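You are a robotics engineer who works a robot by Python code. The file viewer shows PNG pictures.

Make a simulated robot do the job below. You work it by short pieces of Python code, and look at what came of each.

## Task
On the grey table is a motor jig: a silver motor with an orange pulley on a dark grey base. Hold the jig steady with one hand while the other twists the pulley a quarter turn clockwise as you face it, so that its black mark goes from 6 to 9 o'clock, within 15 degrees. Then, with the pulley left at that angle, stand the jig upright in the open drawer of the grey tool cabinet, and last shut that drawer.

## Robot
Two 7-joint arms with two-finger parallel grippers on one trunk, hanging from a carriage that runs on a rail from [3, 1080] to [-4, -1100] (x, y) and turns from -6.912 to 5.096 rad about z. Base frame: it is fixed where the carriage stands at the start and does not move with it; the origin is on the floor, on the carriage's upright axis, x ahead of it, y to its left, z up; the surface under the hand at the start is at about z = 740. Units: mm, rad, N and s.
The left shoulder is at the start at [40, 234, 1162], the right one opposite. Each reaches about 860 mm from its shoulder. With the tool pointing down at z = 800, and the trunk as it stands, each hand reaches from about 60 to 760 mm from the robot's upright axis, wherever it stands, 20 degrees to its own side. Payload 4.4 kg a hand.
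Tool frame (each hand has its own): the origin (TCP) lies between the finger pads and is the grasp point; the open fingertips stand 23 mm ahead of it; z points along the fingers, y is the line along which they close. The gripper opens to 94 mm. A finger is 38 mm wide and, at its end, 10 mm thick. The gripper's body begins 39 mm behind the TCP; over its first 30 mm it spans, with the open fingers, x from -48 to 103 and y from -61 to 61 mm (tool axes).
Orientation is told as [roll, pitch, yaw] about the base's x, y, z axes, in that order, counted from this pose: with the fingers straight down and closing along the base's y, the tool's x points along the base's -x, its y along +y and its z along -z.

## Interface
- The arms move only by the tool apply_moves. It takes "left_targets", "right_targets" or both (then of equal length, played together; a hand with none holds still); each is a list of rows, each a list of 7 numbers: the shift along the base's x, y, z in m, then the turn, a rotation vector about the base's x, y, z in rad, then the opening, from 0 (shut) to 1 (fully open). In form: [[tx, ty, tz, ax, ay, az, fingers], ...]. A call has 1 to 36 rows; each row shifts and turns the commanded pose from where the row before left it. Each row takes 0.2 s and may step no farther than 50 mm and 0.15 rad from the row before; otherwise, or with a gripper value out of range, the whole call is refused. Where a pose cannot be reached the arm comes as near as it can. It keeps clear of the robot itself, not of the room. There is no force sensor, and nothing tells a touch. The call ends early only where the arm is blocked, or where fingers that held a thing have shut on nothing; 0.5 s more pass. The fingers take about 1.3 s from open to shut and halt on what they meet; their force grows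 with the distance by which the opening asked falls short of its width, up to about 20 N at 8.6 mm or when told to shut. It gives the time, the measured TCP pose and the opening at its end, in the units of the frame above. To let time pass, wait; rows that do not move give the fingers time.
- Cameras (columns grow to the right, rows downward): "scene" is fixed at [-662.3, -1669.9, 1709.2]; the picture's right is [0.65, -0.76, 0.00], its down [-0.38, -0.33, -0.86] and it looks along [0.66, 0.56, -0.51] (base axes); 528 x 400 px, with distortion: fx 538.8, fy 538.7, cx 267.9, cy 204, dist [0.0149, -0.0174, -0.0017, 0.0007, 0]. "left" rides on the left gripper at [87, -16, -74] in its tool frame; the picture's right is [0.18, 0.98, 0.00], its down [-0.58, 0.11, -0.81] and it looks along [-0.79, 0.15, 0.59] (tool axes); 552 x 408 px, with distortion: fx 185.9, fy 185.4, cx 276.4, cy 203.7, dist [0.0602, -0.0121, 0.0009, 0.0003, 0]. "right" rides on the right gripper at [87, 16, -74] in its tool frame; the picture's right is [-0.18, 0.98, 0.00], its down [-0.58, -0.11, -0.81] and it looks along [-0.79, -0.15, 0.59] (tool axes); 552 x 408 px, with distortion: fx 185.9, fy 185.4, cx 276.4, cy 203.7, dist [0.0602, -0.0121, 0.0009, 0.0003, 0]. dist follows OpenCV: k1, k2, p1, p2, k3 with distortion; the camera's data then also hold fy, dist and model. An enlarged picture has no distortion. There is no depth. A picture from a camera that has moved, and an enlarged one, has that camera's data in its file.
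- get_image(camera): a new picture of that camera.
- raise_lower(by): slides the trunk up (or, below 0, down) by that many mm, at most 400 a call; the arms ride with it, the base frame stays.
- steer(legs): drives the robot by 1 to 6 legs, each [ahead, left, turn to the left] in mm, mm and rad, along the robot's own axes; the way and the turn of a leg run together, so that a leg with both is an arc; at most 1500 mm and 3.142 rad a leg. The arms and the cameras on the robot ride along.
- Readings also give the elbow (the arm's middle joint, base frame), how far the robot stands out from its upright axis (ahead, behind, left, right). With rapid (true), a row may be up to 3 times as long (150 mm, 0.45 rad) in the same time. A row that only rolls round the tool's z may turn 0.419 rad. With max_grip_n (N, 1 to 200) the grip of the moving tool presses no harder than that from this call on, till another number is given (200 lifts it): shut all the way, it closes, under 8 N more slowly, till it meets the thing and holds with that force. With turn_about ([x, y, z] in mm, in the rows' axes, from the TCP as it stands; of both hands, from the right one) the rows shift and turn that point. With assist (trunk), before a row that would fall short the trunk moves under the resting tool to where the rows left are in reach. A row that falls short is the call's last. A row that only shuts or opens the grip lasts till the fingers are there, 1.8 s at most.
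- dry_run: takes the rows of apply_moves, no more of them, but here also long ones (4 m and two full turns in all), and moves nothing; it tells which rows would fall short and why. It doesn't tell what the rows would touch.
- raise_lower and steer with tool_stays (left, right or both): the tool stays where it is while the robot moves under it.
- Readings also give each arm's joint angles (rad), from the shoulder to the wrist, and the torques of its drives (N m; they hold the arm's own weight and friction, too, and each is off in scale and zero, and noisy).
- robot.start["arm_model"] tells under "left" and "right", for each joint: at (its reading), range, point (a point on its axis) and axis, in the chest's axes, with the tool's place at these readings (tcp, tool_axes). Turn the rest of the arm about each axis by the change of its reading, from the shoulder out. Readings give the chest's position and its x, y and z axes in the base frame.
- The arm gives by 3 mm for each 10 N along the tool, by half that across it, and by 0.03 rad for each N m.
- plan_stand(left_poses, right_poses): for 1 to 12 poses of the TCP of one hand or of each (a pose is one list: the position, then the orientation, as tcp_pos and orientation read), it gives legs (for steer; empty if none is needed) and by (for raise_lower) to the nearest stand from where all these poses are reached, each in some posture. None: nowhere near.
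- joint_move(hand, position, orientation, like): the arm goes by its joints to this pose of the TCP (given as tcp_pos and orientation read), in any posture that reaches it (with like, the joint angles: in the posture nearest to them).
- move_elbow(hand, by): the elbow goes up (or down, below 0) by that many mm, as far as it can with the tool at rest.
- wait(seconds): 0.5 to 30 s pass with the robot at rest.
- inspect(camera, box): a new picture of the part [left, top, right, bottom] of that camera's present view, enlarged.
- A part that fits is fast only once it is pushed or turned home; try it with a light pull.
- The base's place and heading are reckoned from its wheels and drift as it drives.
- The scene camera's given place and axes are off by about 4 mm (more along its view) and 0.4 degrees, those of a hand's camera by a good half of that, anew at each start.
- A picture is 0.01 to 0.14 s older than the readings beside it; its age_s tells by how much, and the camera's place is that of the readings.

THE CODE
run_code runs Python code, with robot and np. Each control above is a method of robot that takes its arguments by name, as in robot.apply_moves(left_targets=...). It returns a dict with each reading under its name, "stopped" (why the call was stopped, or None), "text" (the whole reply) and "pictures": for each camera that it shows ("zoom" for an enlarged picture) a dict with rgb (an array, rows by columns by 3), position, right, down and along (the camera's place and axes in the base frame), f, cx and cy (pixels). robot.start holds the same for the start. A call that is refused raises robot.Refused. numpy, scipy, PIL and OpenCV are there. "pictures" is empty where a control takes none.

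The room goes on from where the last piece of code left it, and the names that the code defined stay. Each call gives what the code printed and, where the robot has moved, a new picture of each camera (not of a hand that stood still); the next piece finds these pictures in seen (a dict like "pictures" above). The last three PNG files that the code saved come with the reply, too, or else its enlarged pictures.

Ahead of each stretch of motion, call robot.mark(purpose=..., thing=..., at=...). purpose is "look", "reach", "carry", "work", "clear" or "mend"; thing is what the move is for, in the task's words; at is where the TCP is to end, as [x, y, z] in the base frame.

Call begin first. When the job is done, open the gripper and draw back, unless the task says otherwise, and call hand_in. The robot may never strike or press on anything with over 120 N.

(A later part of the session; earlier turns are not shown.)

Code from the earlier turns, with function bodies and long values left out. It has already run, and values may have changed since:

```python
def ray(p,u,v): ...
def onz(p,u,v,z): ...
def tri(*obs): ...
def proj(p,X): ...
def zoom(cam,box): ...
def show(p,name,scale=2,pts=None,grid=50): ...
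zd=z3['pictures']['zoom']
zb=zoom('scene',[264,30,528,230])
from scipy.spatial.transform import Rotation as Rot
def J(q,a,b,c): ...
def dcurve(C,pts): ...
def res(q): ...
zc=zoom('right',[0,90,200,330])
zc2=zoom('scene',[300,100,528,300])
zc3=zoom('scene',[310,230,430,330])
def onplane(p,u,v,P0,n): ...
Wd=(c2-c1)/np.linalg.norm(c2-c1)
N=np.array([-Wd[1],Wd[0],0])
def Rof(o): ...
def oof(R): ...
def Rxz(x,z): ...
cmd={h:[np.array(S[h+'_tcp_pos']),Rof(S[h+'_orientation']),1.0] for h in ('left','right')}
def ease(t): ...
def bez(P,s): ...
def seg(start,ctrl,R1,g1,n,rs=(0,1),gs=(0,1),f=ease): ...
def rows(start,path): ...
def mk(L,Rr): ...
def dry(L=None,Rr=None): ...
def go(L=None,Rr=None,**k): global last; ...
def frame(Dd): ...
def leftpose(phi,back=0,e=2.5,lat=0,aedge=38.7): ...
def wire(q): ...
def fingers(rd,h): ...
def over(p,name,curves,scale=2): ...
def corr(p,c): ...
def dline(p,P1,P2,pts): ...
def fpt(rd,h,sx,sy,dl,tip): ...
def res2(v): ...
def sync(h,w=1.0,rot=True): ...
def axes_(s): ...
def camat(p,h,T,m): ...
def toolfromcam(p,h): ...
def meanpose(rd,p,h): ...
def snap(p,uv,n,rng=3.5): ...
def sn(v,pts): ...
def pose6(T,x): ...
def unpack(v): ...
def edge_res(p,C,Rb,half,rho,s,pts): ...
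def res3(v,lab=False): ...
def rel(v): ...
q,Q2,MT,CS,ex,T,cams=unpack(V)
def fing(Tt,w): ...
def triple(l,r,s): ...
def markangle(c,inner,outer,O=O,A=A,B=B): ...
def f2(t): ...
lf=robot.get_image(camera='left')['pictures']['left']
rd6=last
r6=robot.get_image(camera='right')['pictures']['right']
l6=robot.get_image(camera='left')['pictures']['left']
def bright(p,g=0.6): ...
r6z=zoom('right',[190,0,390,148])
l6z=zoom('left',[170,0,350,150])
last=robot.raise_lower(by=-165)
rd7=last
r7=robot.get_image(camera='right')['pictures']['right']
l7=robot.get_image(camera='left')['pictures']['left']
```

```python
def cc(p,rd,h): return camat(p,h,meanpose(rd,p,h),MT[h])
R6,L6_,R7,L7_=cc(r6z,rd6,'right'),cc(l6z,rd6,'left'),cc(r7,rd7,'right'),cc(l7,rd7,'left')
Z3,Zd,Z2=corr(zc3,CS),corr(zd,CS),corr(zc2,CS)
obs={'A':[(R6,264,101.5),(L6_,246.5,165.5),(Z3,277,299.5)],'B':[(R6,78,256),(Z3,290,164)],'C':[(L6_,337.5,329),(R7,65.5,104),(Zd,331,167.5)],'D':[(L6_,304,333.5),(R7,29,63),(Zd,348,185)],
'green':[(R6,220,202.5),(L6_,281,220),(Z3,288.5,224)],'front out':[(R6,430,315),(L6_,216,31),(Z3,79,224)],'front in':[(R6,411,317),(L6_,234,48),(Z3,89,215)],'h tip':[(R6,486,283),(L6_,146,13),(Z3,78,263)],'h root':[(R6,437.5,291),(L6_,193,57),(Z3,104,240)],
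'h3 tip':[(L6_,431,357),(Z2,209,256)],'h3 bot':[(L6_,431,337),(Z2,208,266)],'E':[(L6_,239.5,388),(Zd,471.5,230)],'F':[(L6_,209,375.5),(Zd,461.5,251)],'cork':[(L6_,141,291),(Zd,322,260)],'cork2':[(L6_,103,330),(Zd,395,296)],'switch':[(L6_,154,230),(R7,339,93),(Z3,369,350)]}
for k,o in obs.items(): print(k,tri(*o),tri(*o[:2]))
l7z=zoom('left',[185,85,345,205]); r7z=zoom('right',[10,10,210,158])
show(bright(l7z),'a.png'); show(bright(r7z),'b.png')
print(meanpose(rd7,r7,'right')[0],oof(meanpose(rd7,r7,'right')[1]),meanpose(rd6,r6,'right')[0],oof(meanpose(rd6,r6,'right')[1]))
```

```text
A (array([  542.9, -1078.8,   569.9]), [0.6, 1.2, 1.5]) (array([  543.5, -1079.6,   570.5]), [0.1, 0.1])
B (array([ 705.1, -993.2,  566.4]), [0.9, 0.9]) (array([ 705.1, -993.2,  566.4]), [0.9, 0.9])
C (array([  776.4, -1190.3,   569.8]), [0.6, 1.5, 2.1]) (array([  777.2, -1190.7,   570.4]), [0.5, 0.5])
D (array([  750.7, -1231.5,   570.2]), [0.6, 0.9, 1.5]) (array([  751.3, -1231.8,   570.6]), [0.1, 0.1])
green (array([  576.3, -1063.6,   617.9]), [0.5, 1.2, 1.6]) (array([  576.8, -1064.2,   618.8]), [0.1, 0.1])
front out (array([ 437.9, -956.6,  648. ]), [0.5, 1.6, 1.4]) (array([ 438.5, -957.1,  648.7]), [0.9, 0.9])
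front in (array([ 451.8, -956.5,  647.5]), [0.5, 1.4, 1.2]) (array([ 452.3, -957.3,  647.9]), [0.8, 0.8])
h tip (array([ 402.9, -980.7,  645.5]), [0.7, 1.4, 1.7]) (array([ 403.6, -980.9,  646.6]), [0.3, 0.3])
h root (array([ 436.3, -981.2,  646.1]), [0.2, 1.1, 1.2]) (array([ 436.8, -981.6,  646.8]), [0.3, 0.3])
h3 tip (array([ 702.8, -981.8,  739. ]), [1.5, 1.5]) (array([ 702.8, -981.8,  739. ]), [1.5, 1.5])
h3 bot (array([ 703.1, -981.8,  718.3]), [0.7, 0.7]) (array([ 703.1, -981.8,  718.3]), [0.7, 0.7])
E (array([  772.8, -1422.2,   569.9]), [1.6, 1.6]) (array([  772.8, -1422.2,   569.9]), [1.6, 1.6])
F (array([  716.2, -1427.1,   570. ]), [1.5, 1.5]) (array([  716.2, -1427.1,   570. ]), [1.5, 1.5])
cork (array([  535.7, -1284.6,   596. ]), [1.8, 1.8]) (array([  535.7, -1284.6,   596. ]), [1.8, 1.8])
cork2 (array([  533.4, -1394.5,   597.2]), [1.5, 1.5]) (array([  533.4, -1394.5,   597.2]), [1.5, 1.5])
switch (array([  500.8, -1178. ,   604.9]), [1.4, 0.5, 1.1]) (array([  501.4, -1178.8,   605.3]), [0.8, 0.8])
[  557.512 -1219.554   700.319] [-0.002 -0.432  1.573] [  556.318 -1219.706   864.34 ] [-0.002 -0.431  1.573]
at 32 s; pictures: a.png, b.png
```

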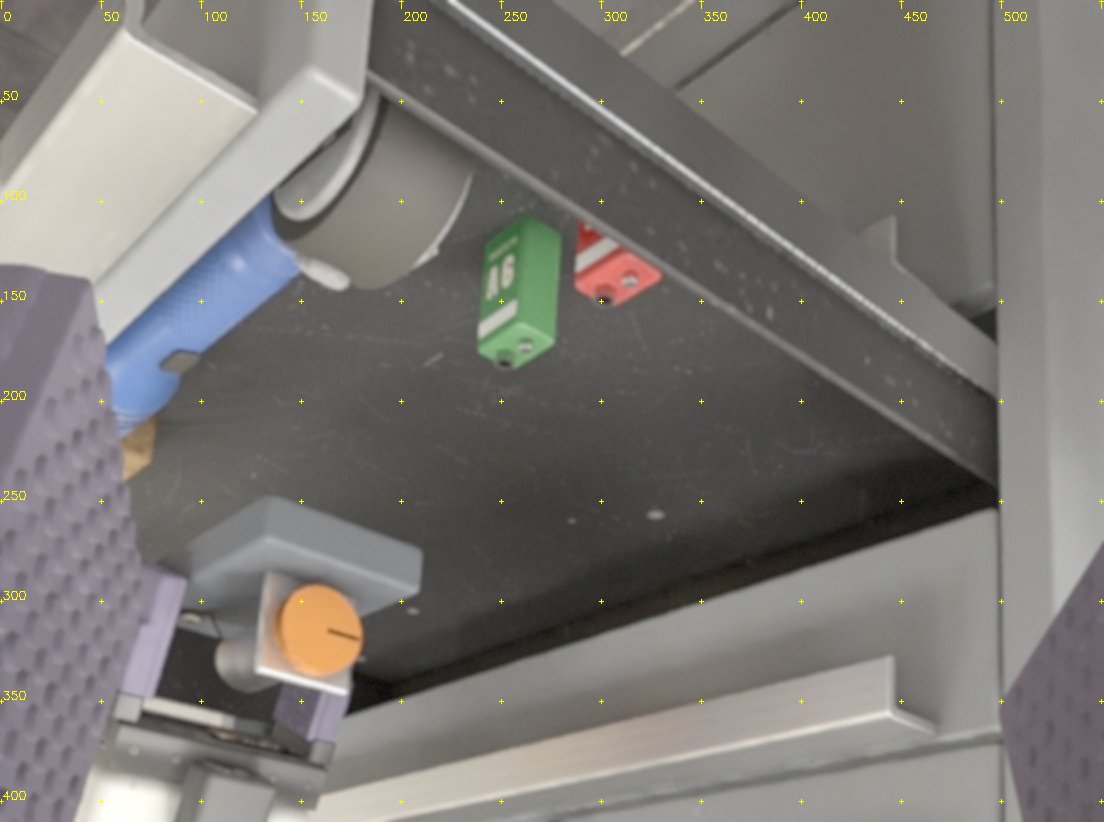

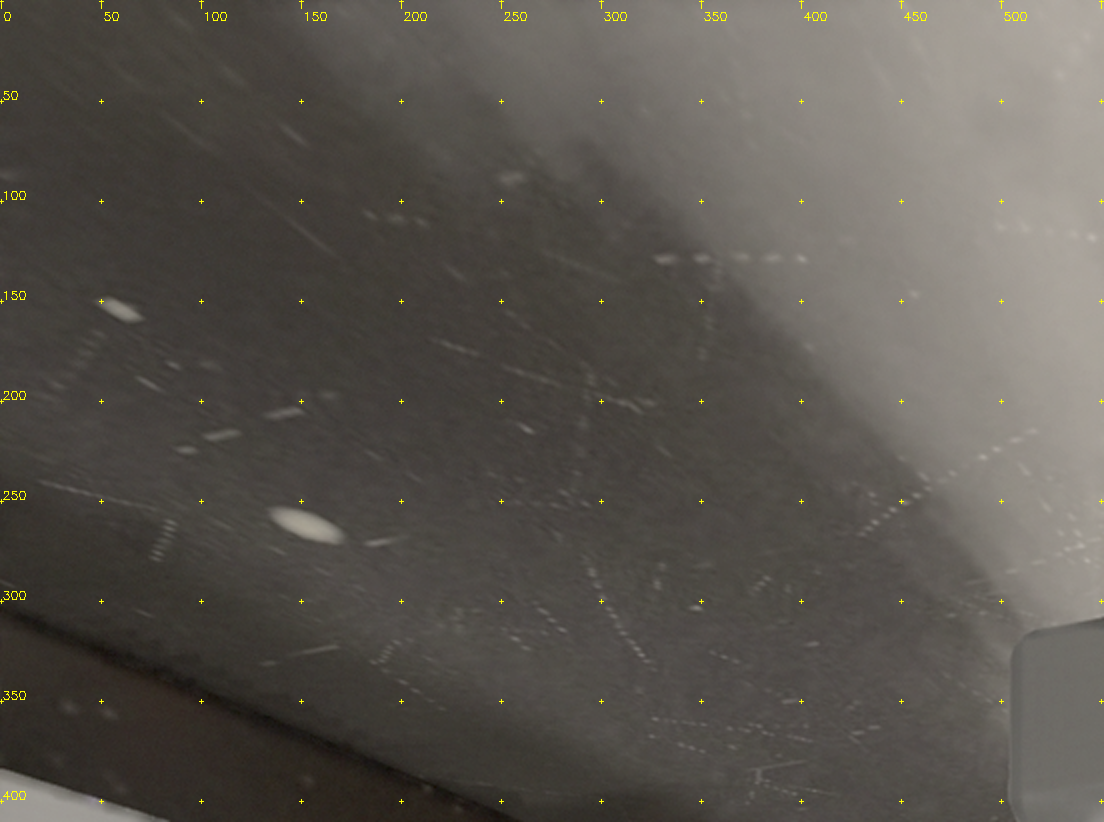

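```python
cmd['right']=[np.array([557.0,-1219.6,699.8]),meanpose(rd7,r7,'right')[1],0]
cmd['left']=[*meanpose(rd7,l7,'left'),1]
PD=np.array([613,-1220,602.3]); RD=Rof([0,-0.435,1.568])
R4=seg(cmd['right'],[[613,-1220,695],[613,-1220,625],PD+[0,0,4],PD],RD,0,11)
r=dry(None,R4); assert 'every row' in r['text']
robot.mark(purpose='carry',thing='motor jig',at=[float(v) for v in PD])
r=go(None,R4); rd8=last
r8=zoom('right',[170,90,410,270]); l8=zoom('left',[205,115,295,182]); r8w=zoom('right',[10,60,210,208])
over(bright(camat(r8,'right',T['right'][2],MT['right'])),'a.png',wire(Q2)); show(bright(l8),'b.png'); show(bright(r8w),'c.png')
```

```text
right_targets 11 max step 0.0208 0.001
every row is in reach
stopped: None t 34.0
left [394.4, -789.5, 846.3] err [-0.4  0.5  0.5] [-0.  0.  0.] w 94.1 q [1.031, 1.295, -0.977, 2.337, 1.487, -1.295, 0.003] elbow [148.6, -487.3, 946.9] tau [13.09, 5.81, 6.57, 0.33, 0.12, 0.35, -0.03]
right [613.6, -1219.8, 604.4] err [0.6 0.2 2.1] [-0.001  0.     0.003] w 70.0 q [1.011, 0.473, -1.25, 1.126, 1.484, -1.166, -1.063] elbow [337.6, -1447.3, 819.2] tau [26.23, 1.14, 3.77, 0.84, 0.31, 0.14, 0.21]
at 34 s; pictures: scene, right, a.png, b.png, c.png
```

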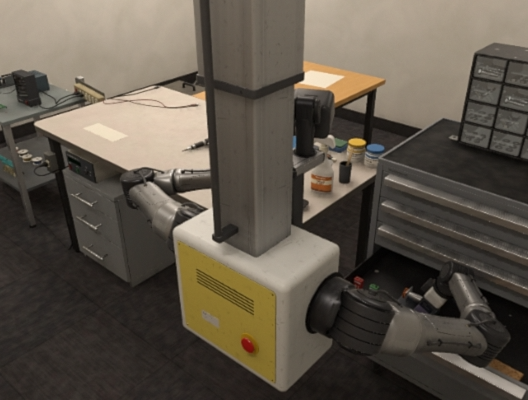

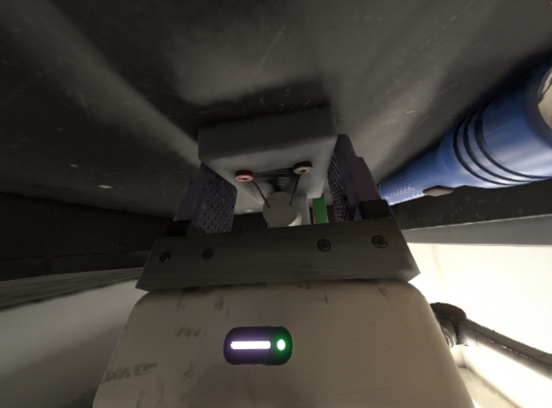

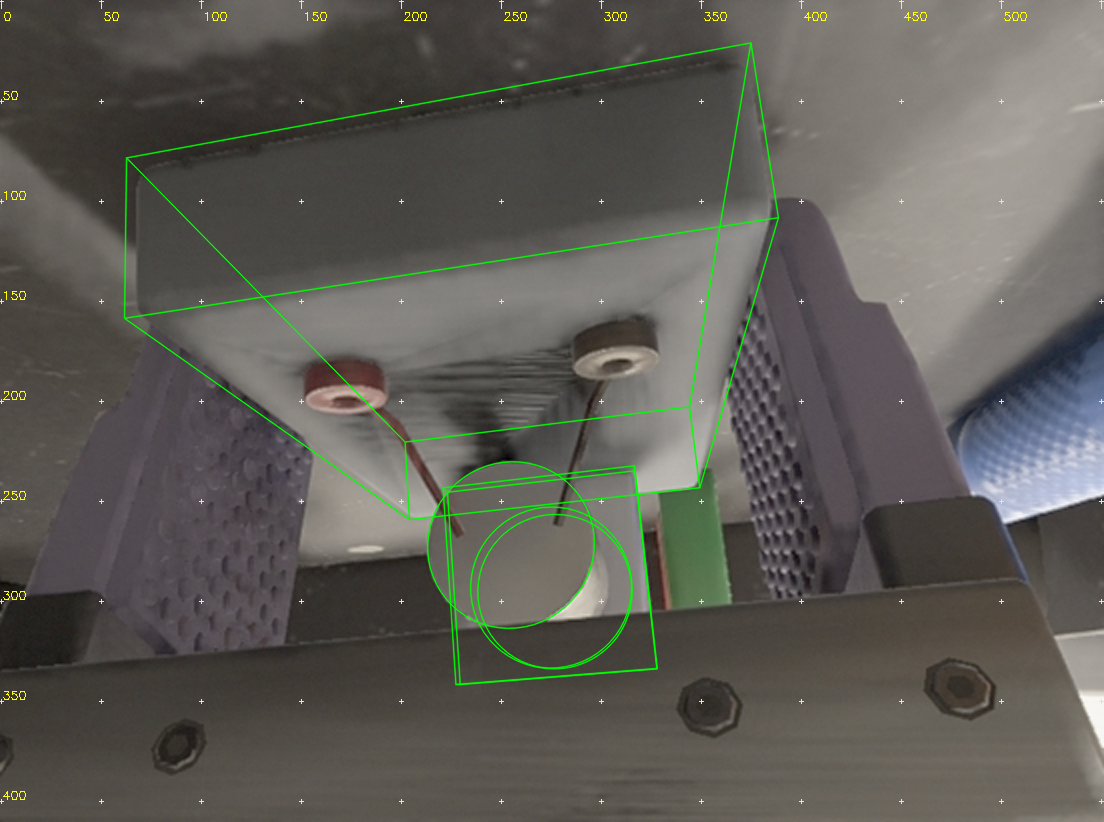

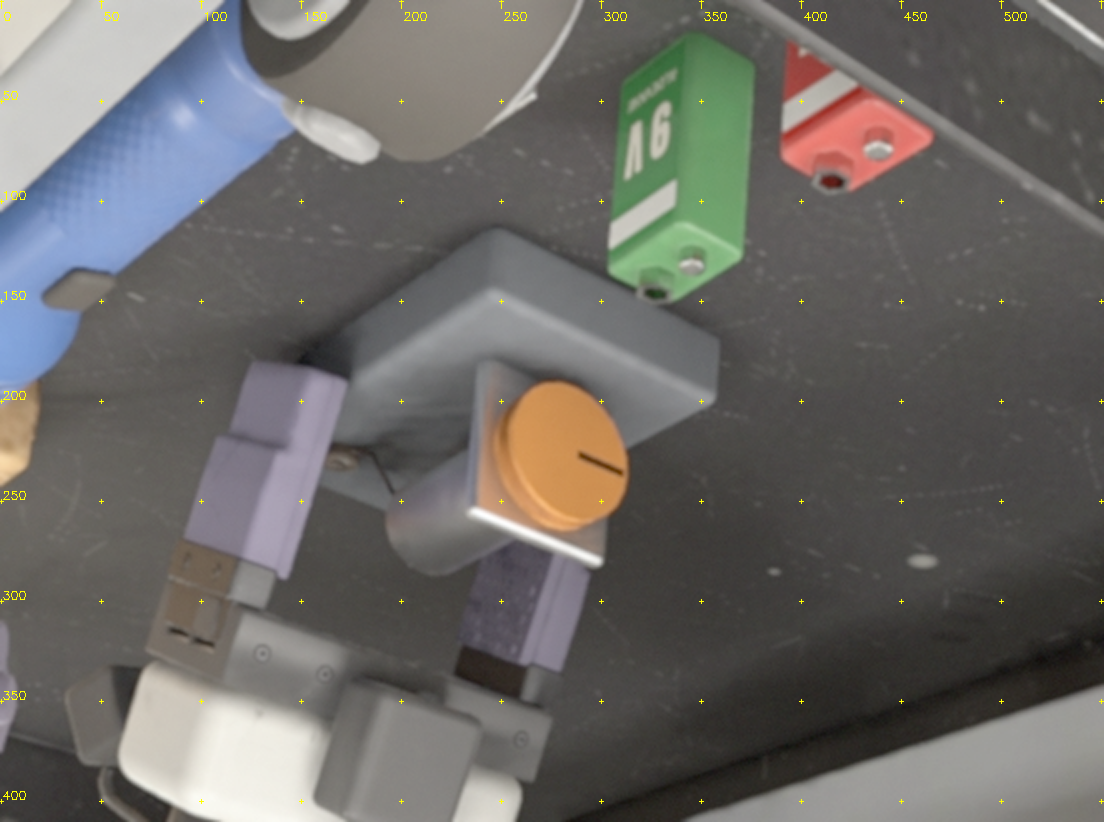

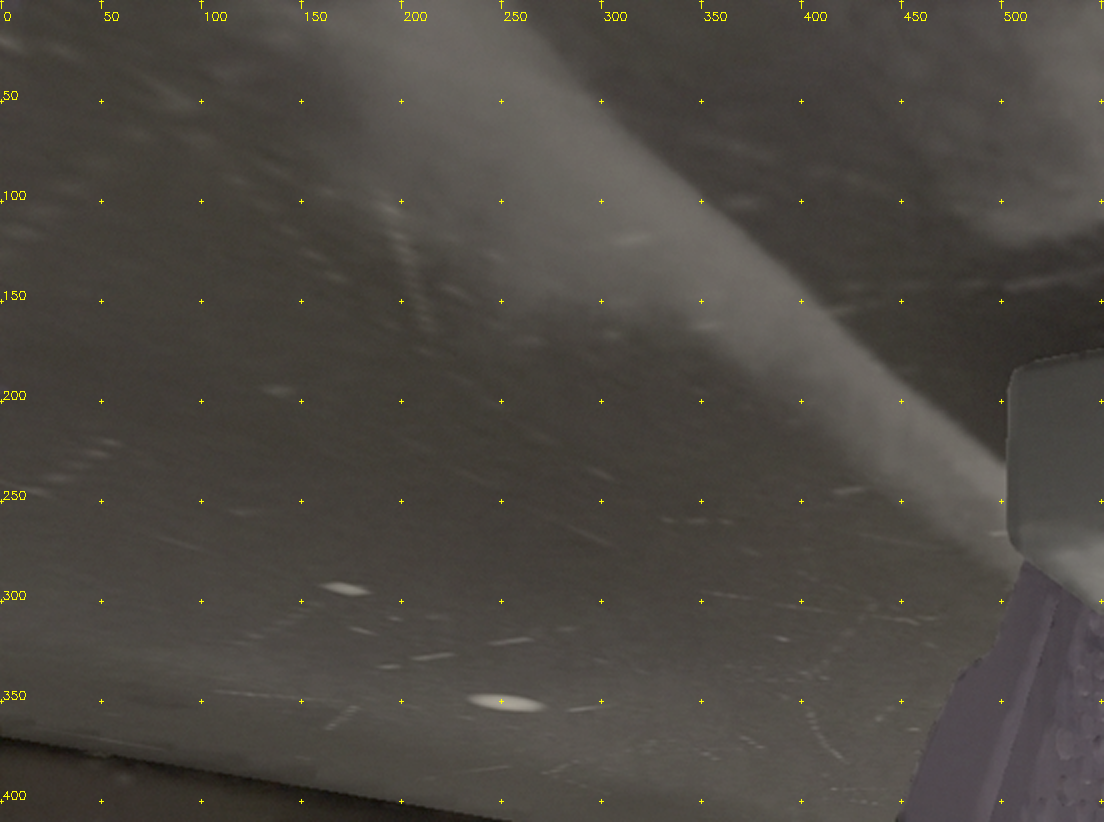

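```python
R7z,R8w,L7z=cc(r7z,rd7,'right'),cc(r8w,rd8,'right'),cc(l7z,rd7,'left')
print('floor',tri((R7z,153,262),(R8w,252.5,351)),tri((R7z,59.5,154.5),(R8w,172,294)),'jig bottom',meanpose(rd8,r8w,'right')[0][2]-32.6)
print('h tip',tri((L7z,64,15),(L6_,146,13),(R6,486,283)))
print('h3 tip',tri((L7z,445,355),(L6_,431,357)),tri((L7z,445,355),(L6_,431,357),(Z2,209,256)),onplane(L7z,445,355,[403.6,-980.9,0],Wd),onplane(L6_,431,357,[403.6,-980.9,0],Wd))
from scipy.interpolate import CubicSpline
tp=np.radians(60); RPu=Rxz([-0.01,-1,0],[np.sin(tp),-0.009,-np.cos(tp)])
PP=np.array([366,-1262,639.])
wp=np.array([PD,[613,-1220,635],[610,-1222,672],[578,-1230,715],[510,-1242,730],[430,-1253,724],[375,-1260,697],[358,-1262,662],[360,-1262,645],PP])
u=np.r_[0,np.cumsum(np.linalg.norm(np.diff(wp,axis=0),axis=1))]; cs_=CubicSpline(u/u[-1],wp,bc_type='natural')
n=18; rv=Rot.from_matrix(RPu@RD.T).as_rotvec(); R5=[[PD,RD,85/94]]
for i in range(1,n+1):
    s=ease(i/n); R5.append([cs_(s),Rot.from_rotvec(rv*ease(np.clip((i-4)/13,0,1))).as_matrix()@RD,85/94*(1-np.clip((i-6)/8,0,1))])
body=np.array([[x,y,z] for x in(-48,103) for y in(-61,61) for z in(-39,-69)],float)
for p,R,g in R5:
    f_=np.array([[x,y,23] for x in(-19,19) for y in(-g*47-10,g*47+10)])@R.T+p; b_=body@R.T+p
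    print(p.round(0),round(g,2),'finger x',f_[:,0].min().round(),f_[:,0].max().round(),'z',f_[:,2].min().round(),'body xmax',b_[:,0].max().round(),'low',b_[np.argmin(b_[:,2])].round())
r=dry(None,R5+[[PP+N*d,RPu,0] for d in (100,200,315)])
```

```text
floor (array([  773.1, -1193.3,   573.7]), [0.1, 0.1]) (array([  747.9, -1233.5,   573.7]), [0.1, 0.1]) jig bottom 572.158360194716
h tip (array([ 403.6, -980.7,  646.3]), [0.5, 0.4, 0.4])
h3 tip (array([ 708.1, -985.2,  736.7]), [0.1, 0.1]) (array([ 703. , -981.8,  738.8]), [0.3, 1.6, 1.4]) [ 706.083 -983.902  737.415] [ 706.545 -983.906  737.999]
[  613. -1220.   602.] 0.9 finger x 560.0 666.0 z 573.0 body xmax 674.0 low [  674. -1330.   594.]
[  613. -1220.   606.] 0.9 finger x 560.0 666.0 z 577.0 body xmax 674.0 low [  674. -1330.   598.]
[  613. -1220.   616.] 0.9 finger x 560.0 666.0 z 587.0 body xmax 674.0 low [  674. -1330.   608.]
[  613. -1220.   632.] 0.9 finger x 560.0 666.0 z 603.0 body xmax 674.0 low [  674. -1330.   624.]
[  613. -1221.   653.] 0.9 finger x 560.0 665.0 z 624.0 body xmax 674.0 low [  673. -1331.   645.]
[  608. -1223.   678.] 0.9 finger x 556.0 661.0 z 648.0 body xmax 669.0 low [  547. -1332.   669.]
[  593. -1227.   702.] 0.9 finger x 542.0 647.0 z 670.0 body xmax 653.0 low [  531. -1336.   693.]
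[  568. -1232.   720.] 0.79 finger x 525.0 619.0 z 685.0 body xmax 626.0 low [  505. -1340.   709.]
[  537. -1238.   728.] 0.68 finger x 501.0 584.0 z 691.0 body xmax 591.0 low [  473. -1345.   715.]
[  504. -1243.   730.] 0.57 finger x 476.0 547.0 z 692.0 body xmax 553.0 low [  438. -1349.   715.]
[  471. -1248.   730.] 0.45 finger x 452.0 510.0 z 691.0 body xmax 513.0 low [  404. -1353.   711.]
[  439. -1252.   726.] 0.34 finger x 429.0 474.0 z 689.0 body xmax 473.0 low [  372. -1356.   704.]
[  408. -1256.   718.] 0.23 finger x 407.0 440.0 z 684.0 body xmax 434.0 low [  341. -1359.   693.]
[  383. -1259.   704.] 0.11 finger x 389.0 411.0 z 676.0 body xmax 400.0 low [  316. -1362.   677.]
[  367. -1261.   686.] 0.0 finger x 378.0 391.0 z 663.0 body xmax 375.0 low [  300. -1364.   656.]
[  359. -1262.   666.] 0.0 finger x 372.0 384.0 z 645.0 body xmax 361.0 low [  293. -1364.   635.]
[  358. -1262.   650.] 0.0 finger x 372.0 383.0 z 629.0 body xmax 356.0 low [  293. -1364.   617.]
[  363. -1262.   641.] 0.0 finger x 378.0 388.0 z 621.0 body xmax 360.0 low [  299. -1213.   608.]
[  366. -1262.   639.] 0.0 finger x 381.0 391.0 z 619.0 body xmax 363.0 low [  302. -1213.   606.]
right_targets 22 max step 0.115 0.13
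every row is in reach
at 34 s; pictures: scene
```

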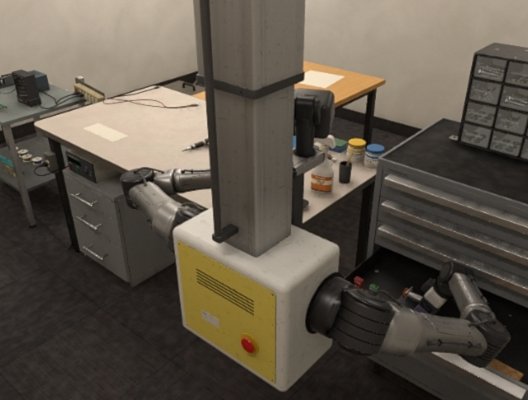

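```python
robot.mark(purpose='clear',thing='motor jig',at=[608.,-1223.,678.])
r=go(None,R5[:1]); assert r['right_gripper_width']>80
robot.mark(purpose='reach',thing='open drawer of the grey tool cabinet',at=[float(v) for v in PP])
r=go(None,R5[1:]); rd9=last
r9=zoom('right',[170,70,390,232]); l9=zoom('left',[205,115,295,182]); s9=zoom('scene',[330,250,528,400])
show(bright(r9),'a.png'); show(bright(l9),'b.png'); show(bright(s9),'c.png')
```

```text
stopped: None t 34.8
left [394.1, -789.4, 846.1] err [-0.7  0.6  0.3] [ 0.    -0.002  0.003] w 94.1 q [1.031, 1.295, -0.977, 2.337, 1.487, -1.295, 0.003] elbow [148.6, -487.3, 946.9] tau [13.77, 5.03, 6.6, 0.67, 0.17, 0.26, 0.06]
right [613.5, -1220.2, 601.6] err [ 0.5 -0.2 -0.7] [-0.005 -0.001  0.006] w 84.6 q [1.009, 0.469, -1.25, 1.121, 1.484, -1.164, -1.066] elbow [336.4, -1449.2, 822.0] tau [26.84, 0.36, 4.1, 1.38, 0.41, 0.25, 0.2]
stopped: None t 38.8
left [394.2, -789.5, 846.1] err [-0.6  0.5  0.3] [ 0.    -0.001 -0.001] w 94.1 q [1.033, 1.295, -0.976, 2.337, 1.489, -1.297, 0.003] elbow [151.0, -482.1, 943.8] tau [13.21, 5.28, 6.05, 0.31, 0.15, 0.29, -0.06]
right [367.5, -1261.3, 639.7] err [1.5 0.7 0.7] [-0.002 -0.002 -0.001] w 0.0 q [0.616, 0.892, -1.59, 2.33, -0.45, -1.473, 0.075] elbow [188.7, -1579.0, 784.2] tau [13.41, 3.82, 2.23, 3.1, -0.91, 0.02, 0.14]
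at 39 s; pictures: scene, right, a.png, b.png, c.png
```

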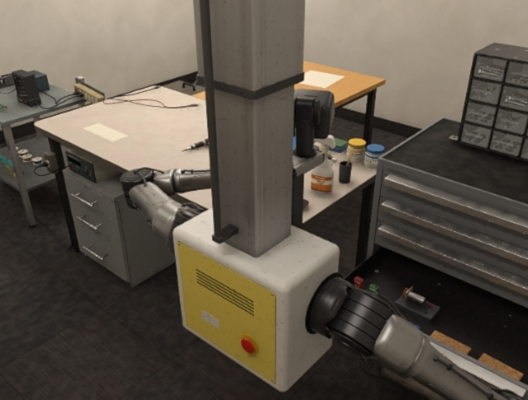

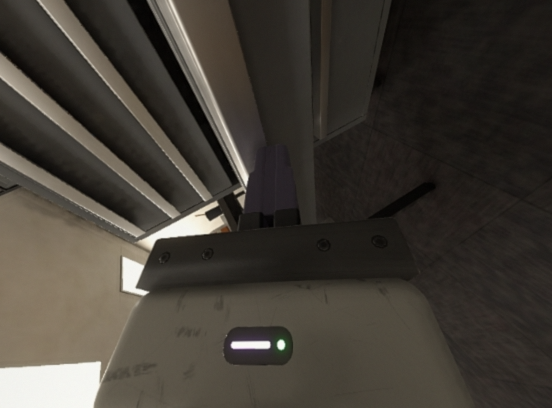

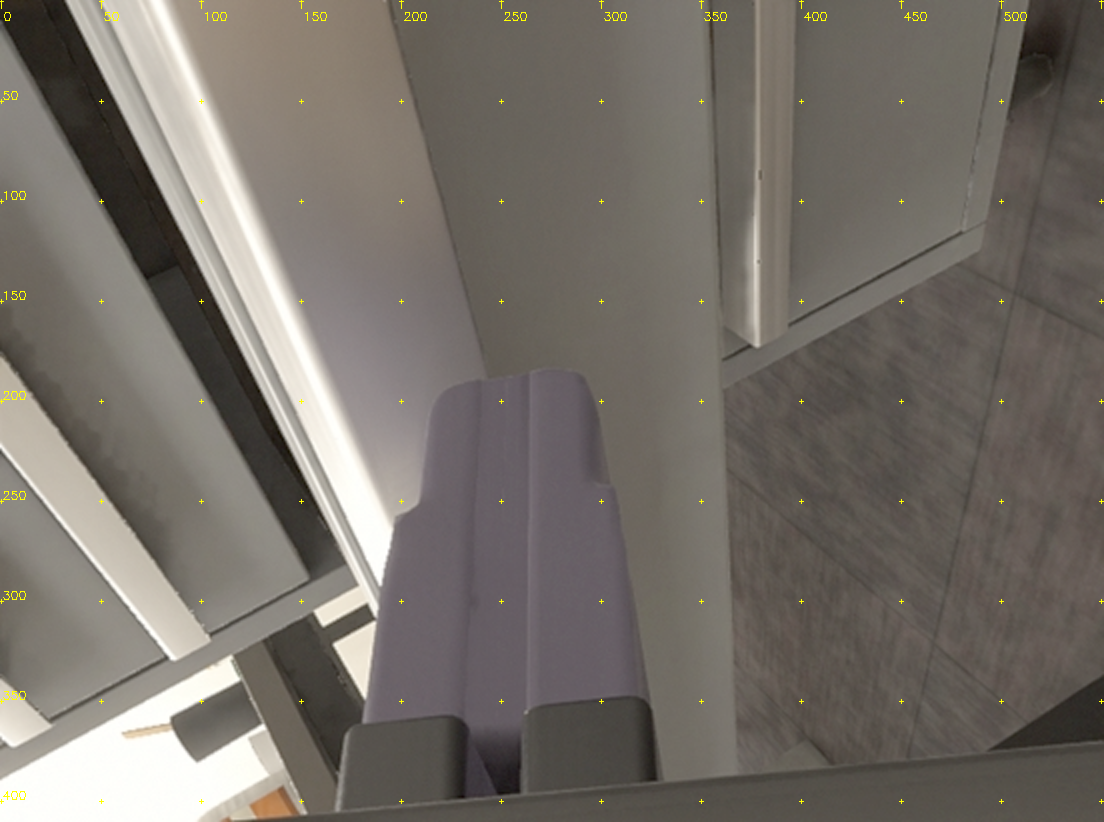

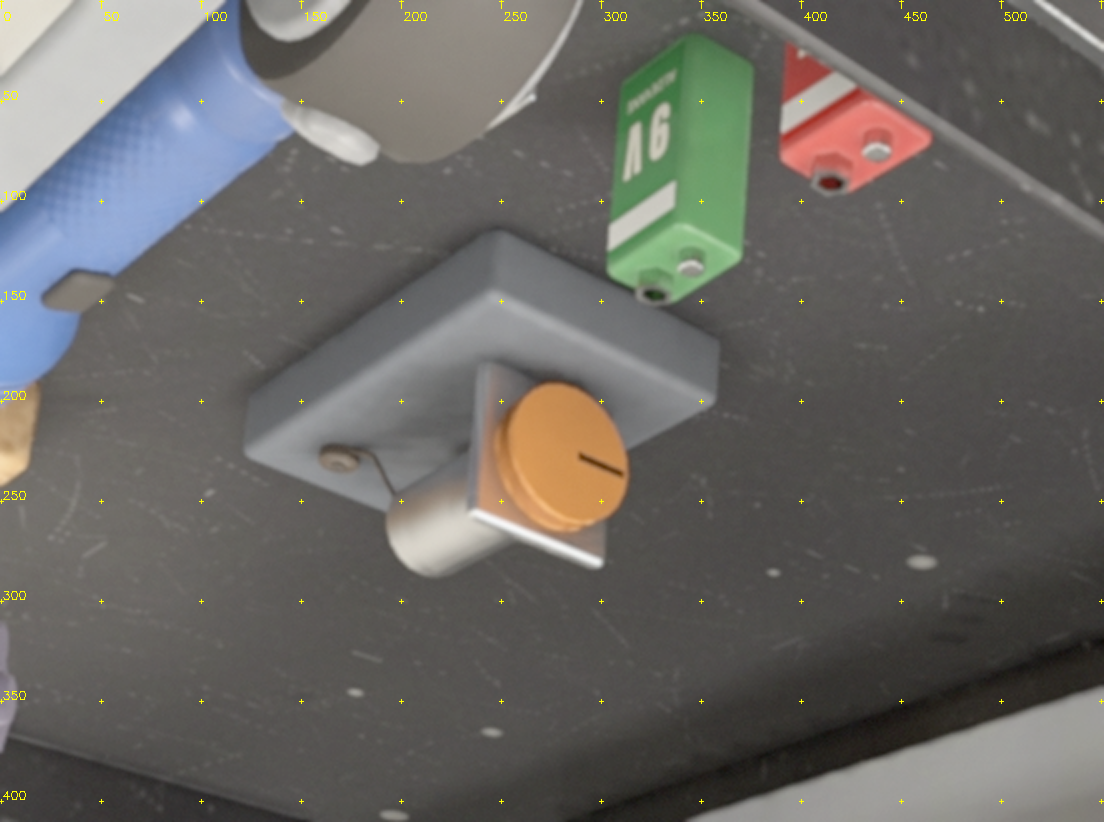

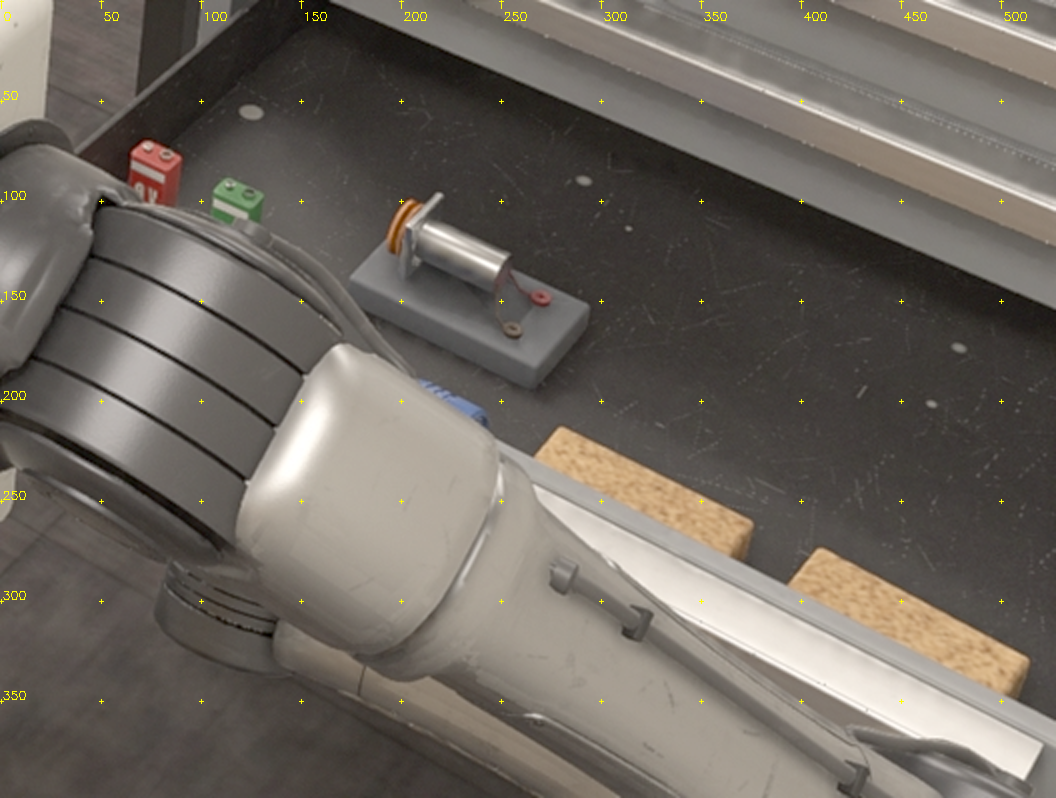

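```python
R9=cc(r9,rd9,'right'); L9=cc(l9,rd9,'left'); Tn=meanpose(rd9,r9,'right'); print(Tn[0],'tip edge',Tn[0]+Tn[1]@[0,-10,23])
for x in (398,402,406):
    print(x,[onplane(R9,u_,v_,[x,-1262,0],N).round(1) for u_,v_ in [(86,0),(194,253),(193,0),(242,186)]])
print('h3',tri((R9,86,330),(L6_,431,357),(L7z,445,355)),tri((R9,105,320),(L6_,431,337),(L7z,445,328)))
print('d3 bottom',onplane(R9,154,290,[438.5,-957,0],Wd))
Aj=np.array([0.008,1,0.]); Bj=np.array([1,-0.008,0.]); Oj=np.array([613.3,-1220+27.6,591])
print('mark',markangle(L9,(289,228),(311,237),Oj,Aj,Bj),'plate top',markangle(L9,(235,255),(300,282),Oj-Aj*12,Aj,Bj))
```

```text
[  366.597 -1261.711   640.244] tip edge [  391.519 -1262.004   637.449]
398 [array([  397.4, -1324.9,   646.7]), array([  398. , -1261.3,   646.7]), array([  397.4, -1318.3,   626.9]), array([  397.9, -1274.1,   627.3])]
402 [array([  401.4, -1323.9,   646.1]), array([  402., -1258.,   646.]), array([  401.5, -1317.1,   625.5]), array([  401.9, -1271.2,   626. ])]
406 [array([  405.4, -1323. ,   645.4]), array([  406.1, -1254.6,   645.4]), array([  405.5, -1315.9,   624.2]), array([  405.9, -1268.4,   624.6])]
h3 (array([ 703.1, -982. ,  741.1]), [3.0, 0.7, 2.5]) (array([ 703.3, -982. ,  719.3]), [2.0, 0.4, 1.8])
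d3 bottom [ 735.022 -959.943  658.137]
mark (np.float64(88.32177470399047), np.float64(13.584349265287551)) plate top (np.float64(90.36264389142939), np.float64(39.22503689892216))
at 39 s; pictures: none, as the robot has not moved
```

```python
n=32; t=(np.arange(n)+.5)/n; vel=np.minimum(1,np.minimum(t/0.28,(1-t)/0.3)); dd=np.cumsum(vel)/vel.sum()*311
print(np.diff(np.r_[0,dd]).round(1))
R6_=[[PP+N*d_+[0,0,-1*min(1,d_/10)],RPu,0] for d_ in dd]
robot.mark(purpose='work',thing='open drawer of the grey tool cabinet',at=[float(v) for v in R6_[-1][0]])
r=go(None,R6_); rd10=last
r10=zoom('right',[150,70,370,232]); l10=zoom('left',[255,115,355,205]); s10=zoom('scene',[345,210,445,300])
show(bright(r10),'a.png'); show(bright(l10),'b.png'); show(bright(s10),'c.png')
```

```text
[ 0.8  2.3  3.8  5.3  6.9  8.4  9.9 11.5 13.  13.7 13.7 13.7 13.7 13.7
 13.7 13.7 13.7 13.7 13.7 13.7 13.7 13.7 13.5 12.1 10.7  9.3  7.8  6.4
  5.   3.6  2.1  0.7]
stopped: None t 45.4
left [393.8, -789.7, 846.1] err [-1.   0.3  0.3] [ 0.    -0.001 -0.001] w 94.1 q [1.033, 1.295, -0.977, 2.337, 1.487, -1.295, 0.003] elbow [150.6, -484.9, 947.7] tau [13.13, 5.42, 6.14, 0.17, 0.14, 0.33, 0.0]
right [675.6, -1262.9, 637.6] err [-1.4  2.2 -0.4] [-0.002 -0.002 -0.001] w 0.0 q [0.998, 0.578, -1.466, 1.422, 0.007, -0.859, -0.087] elbow [318.4, -1482.1, 819.4] tau [25.62, 0.78, 4.89, 0.58, -0.86, 0.11, 0.14]
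at 45 s; pictures: scene, right, a.png, b.png, c.png
```

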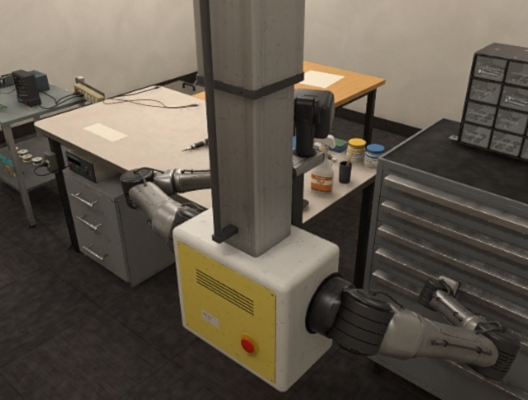

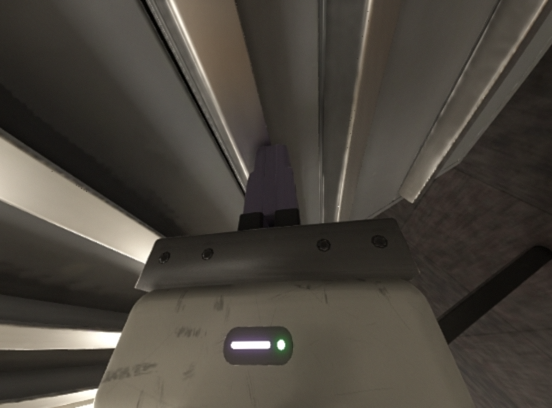

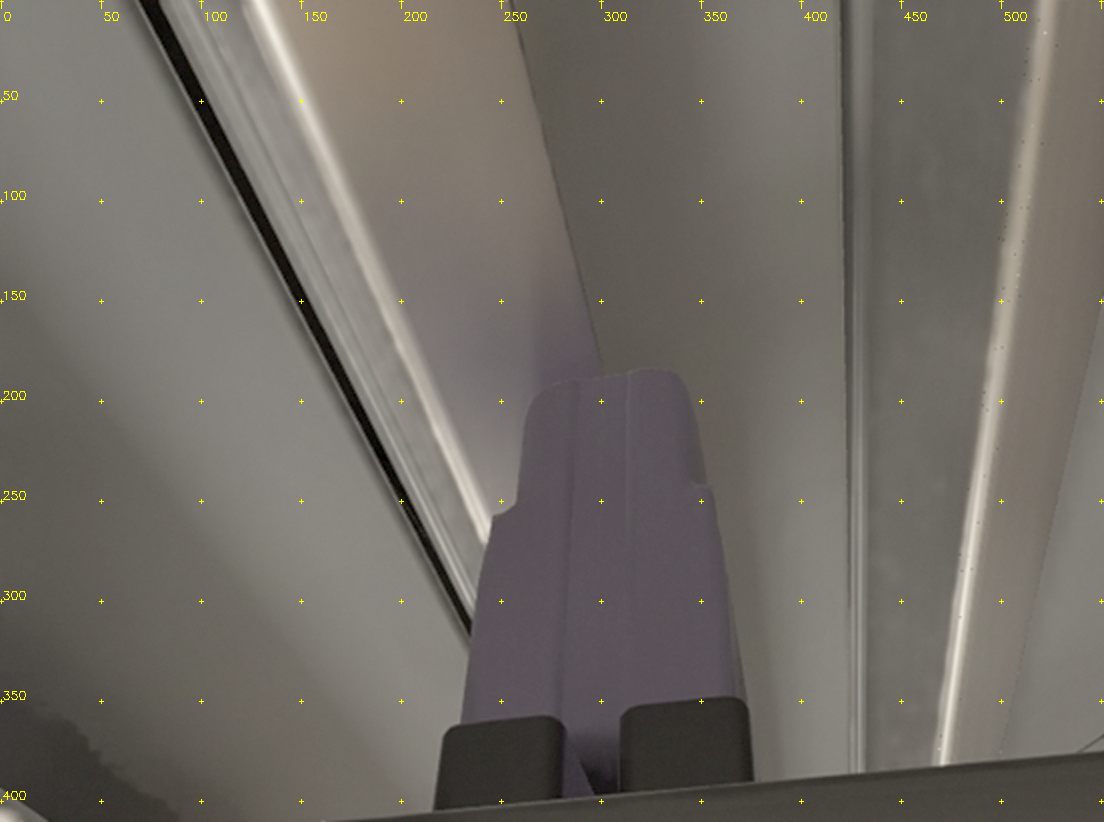

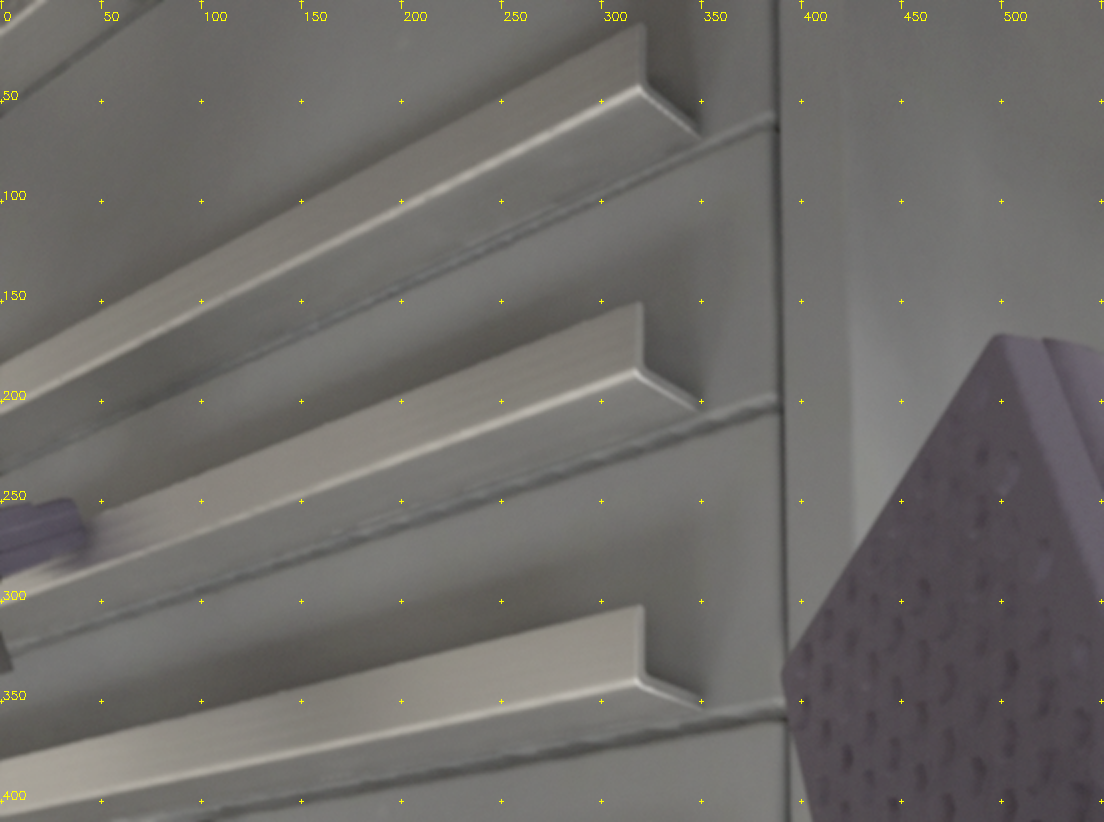

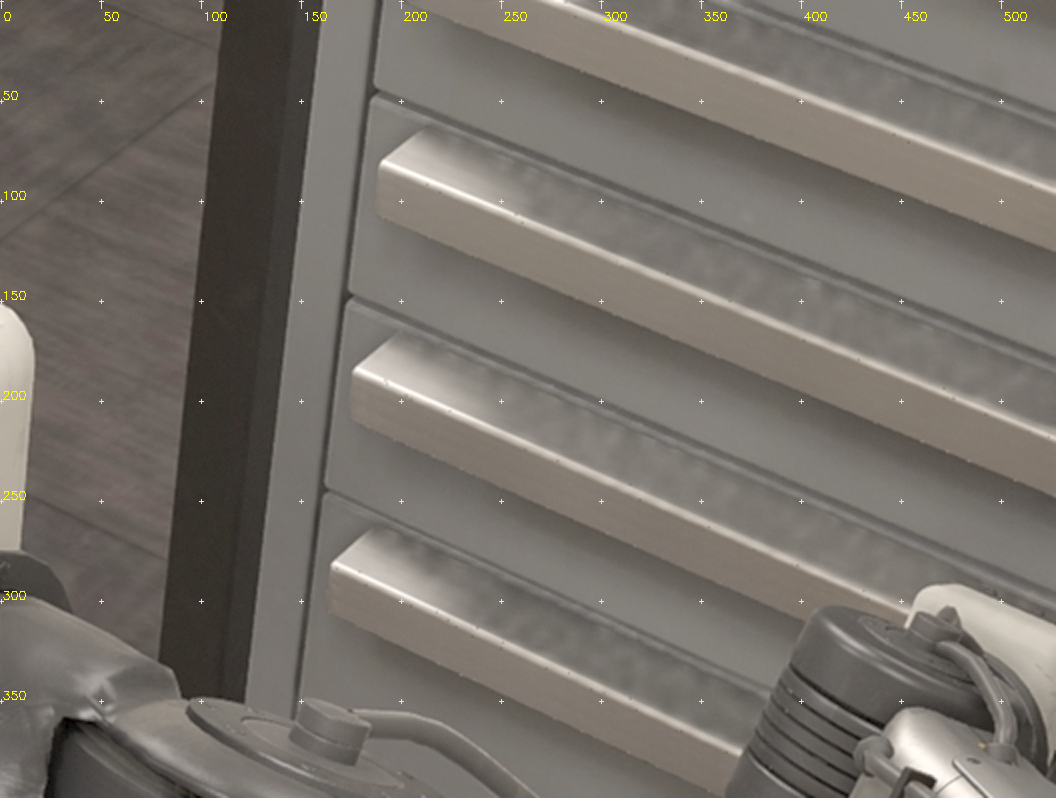

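```python
pe=cmd['right'][0]+N*2
robot.mark(purpose='work',thing='open drawer of the grey tool cabinet',at=[float(v) for v in pe])
r=go(None,[[pe,RPu,0]])
PE=pe+[-160,0,70]
robot.mark(purpose='clear',thing='drawer of the grey tool cabinet',at=[float(v) for v in PE])
r=go(None,seg(cmd['right'],[pe-N*70,PE],RPu,1,10,gs=(.2,.9)))
l11=zoom('left',[255,115,355,205]); s11=zoom('scene',[345,210,445,300]); l11w=robot.get_image(camera='left')['pictures']['left']
show(bright(l11),'a.png'); show(bright(s11),'b.png'); show(l11w,'c.png')
```

```text
stopped: None t 45.8
left [394.7, -789.9, 845.0] err [-0.1  0.1 -0.8] [ 0.001 -0.001  0.002] w 94.1 q [1.033, 1.295, -0.977, 2.337, 1.487, -1.295, 0.003] elbow [150.6, -484.9, 947.7] tau [13.32, 5.31, 6.12, 0.65, 0.09, 0.34, -0.04]
right [677.1, -1263.9, 636.0] err [-1.9  1.2 -2. ] [-0.001 -0.003 -0.001] w 0.0 q [1.0, 0.578, -1.464, 1.417, 0.009, -0.853, -0.089] elbow [318.4, -1482.1, 819.4] tau [25.93, 1.26, 4.9, 0.38, -0.79, 0.14, 0.19]
stopped: None t 48.2
left [394.9, -790.3, 845.8] err [ 0.1 -0.3 -0. ] [ 0.001 -0.001  0.002] w 94.1 q [1.033, 1.295, -0.976, 2.337, 1.489, -1.297, 0.003] elbow [150.6, -484.9, 947.7] tau [13.6, 5.46, 6.09, 0.81, 0.12, 0.25, 0.07]
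right [518.8, -1264.8, 708.7] err [-0.2  0.3  0.7] [-0.001 -0.003 -0.001] w 94.1 q [0.932, 0.841, -1.456, 2.115, -0.035, -1.285, -0.059] elbow [261.3, -1560.9, 836.4] tau [19.07, 1.66, 4.18, 1.34, -1.08, 0.06, 0.18]
at 48 s; pictures: scene, right, a.png, b.png, c.png
```

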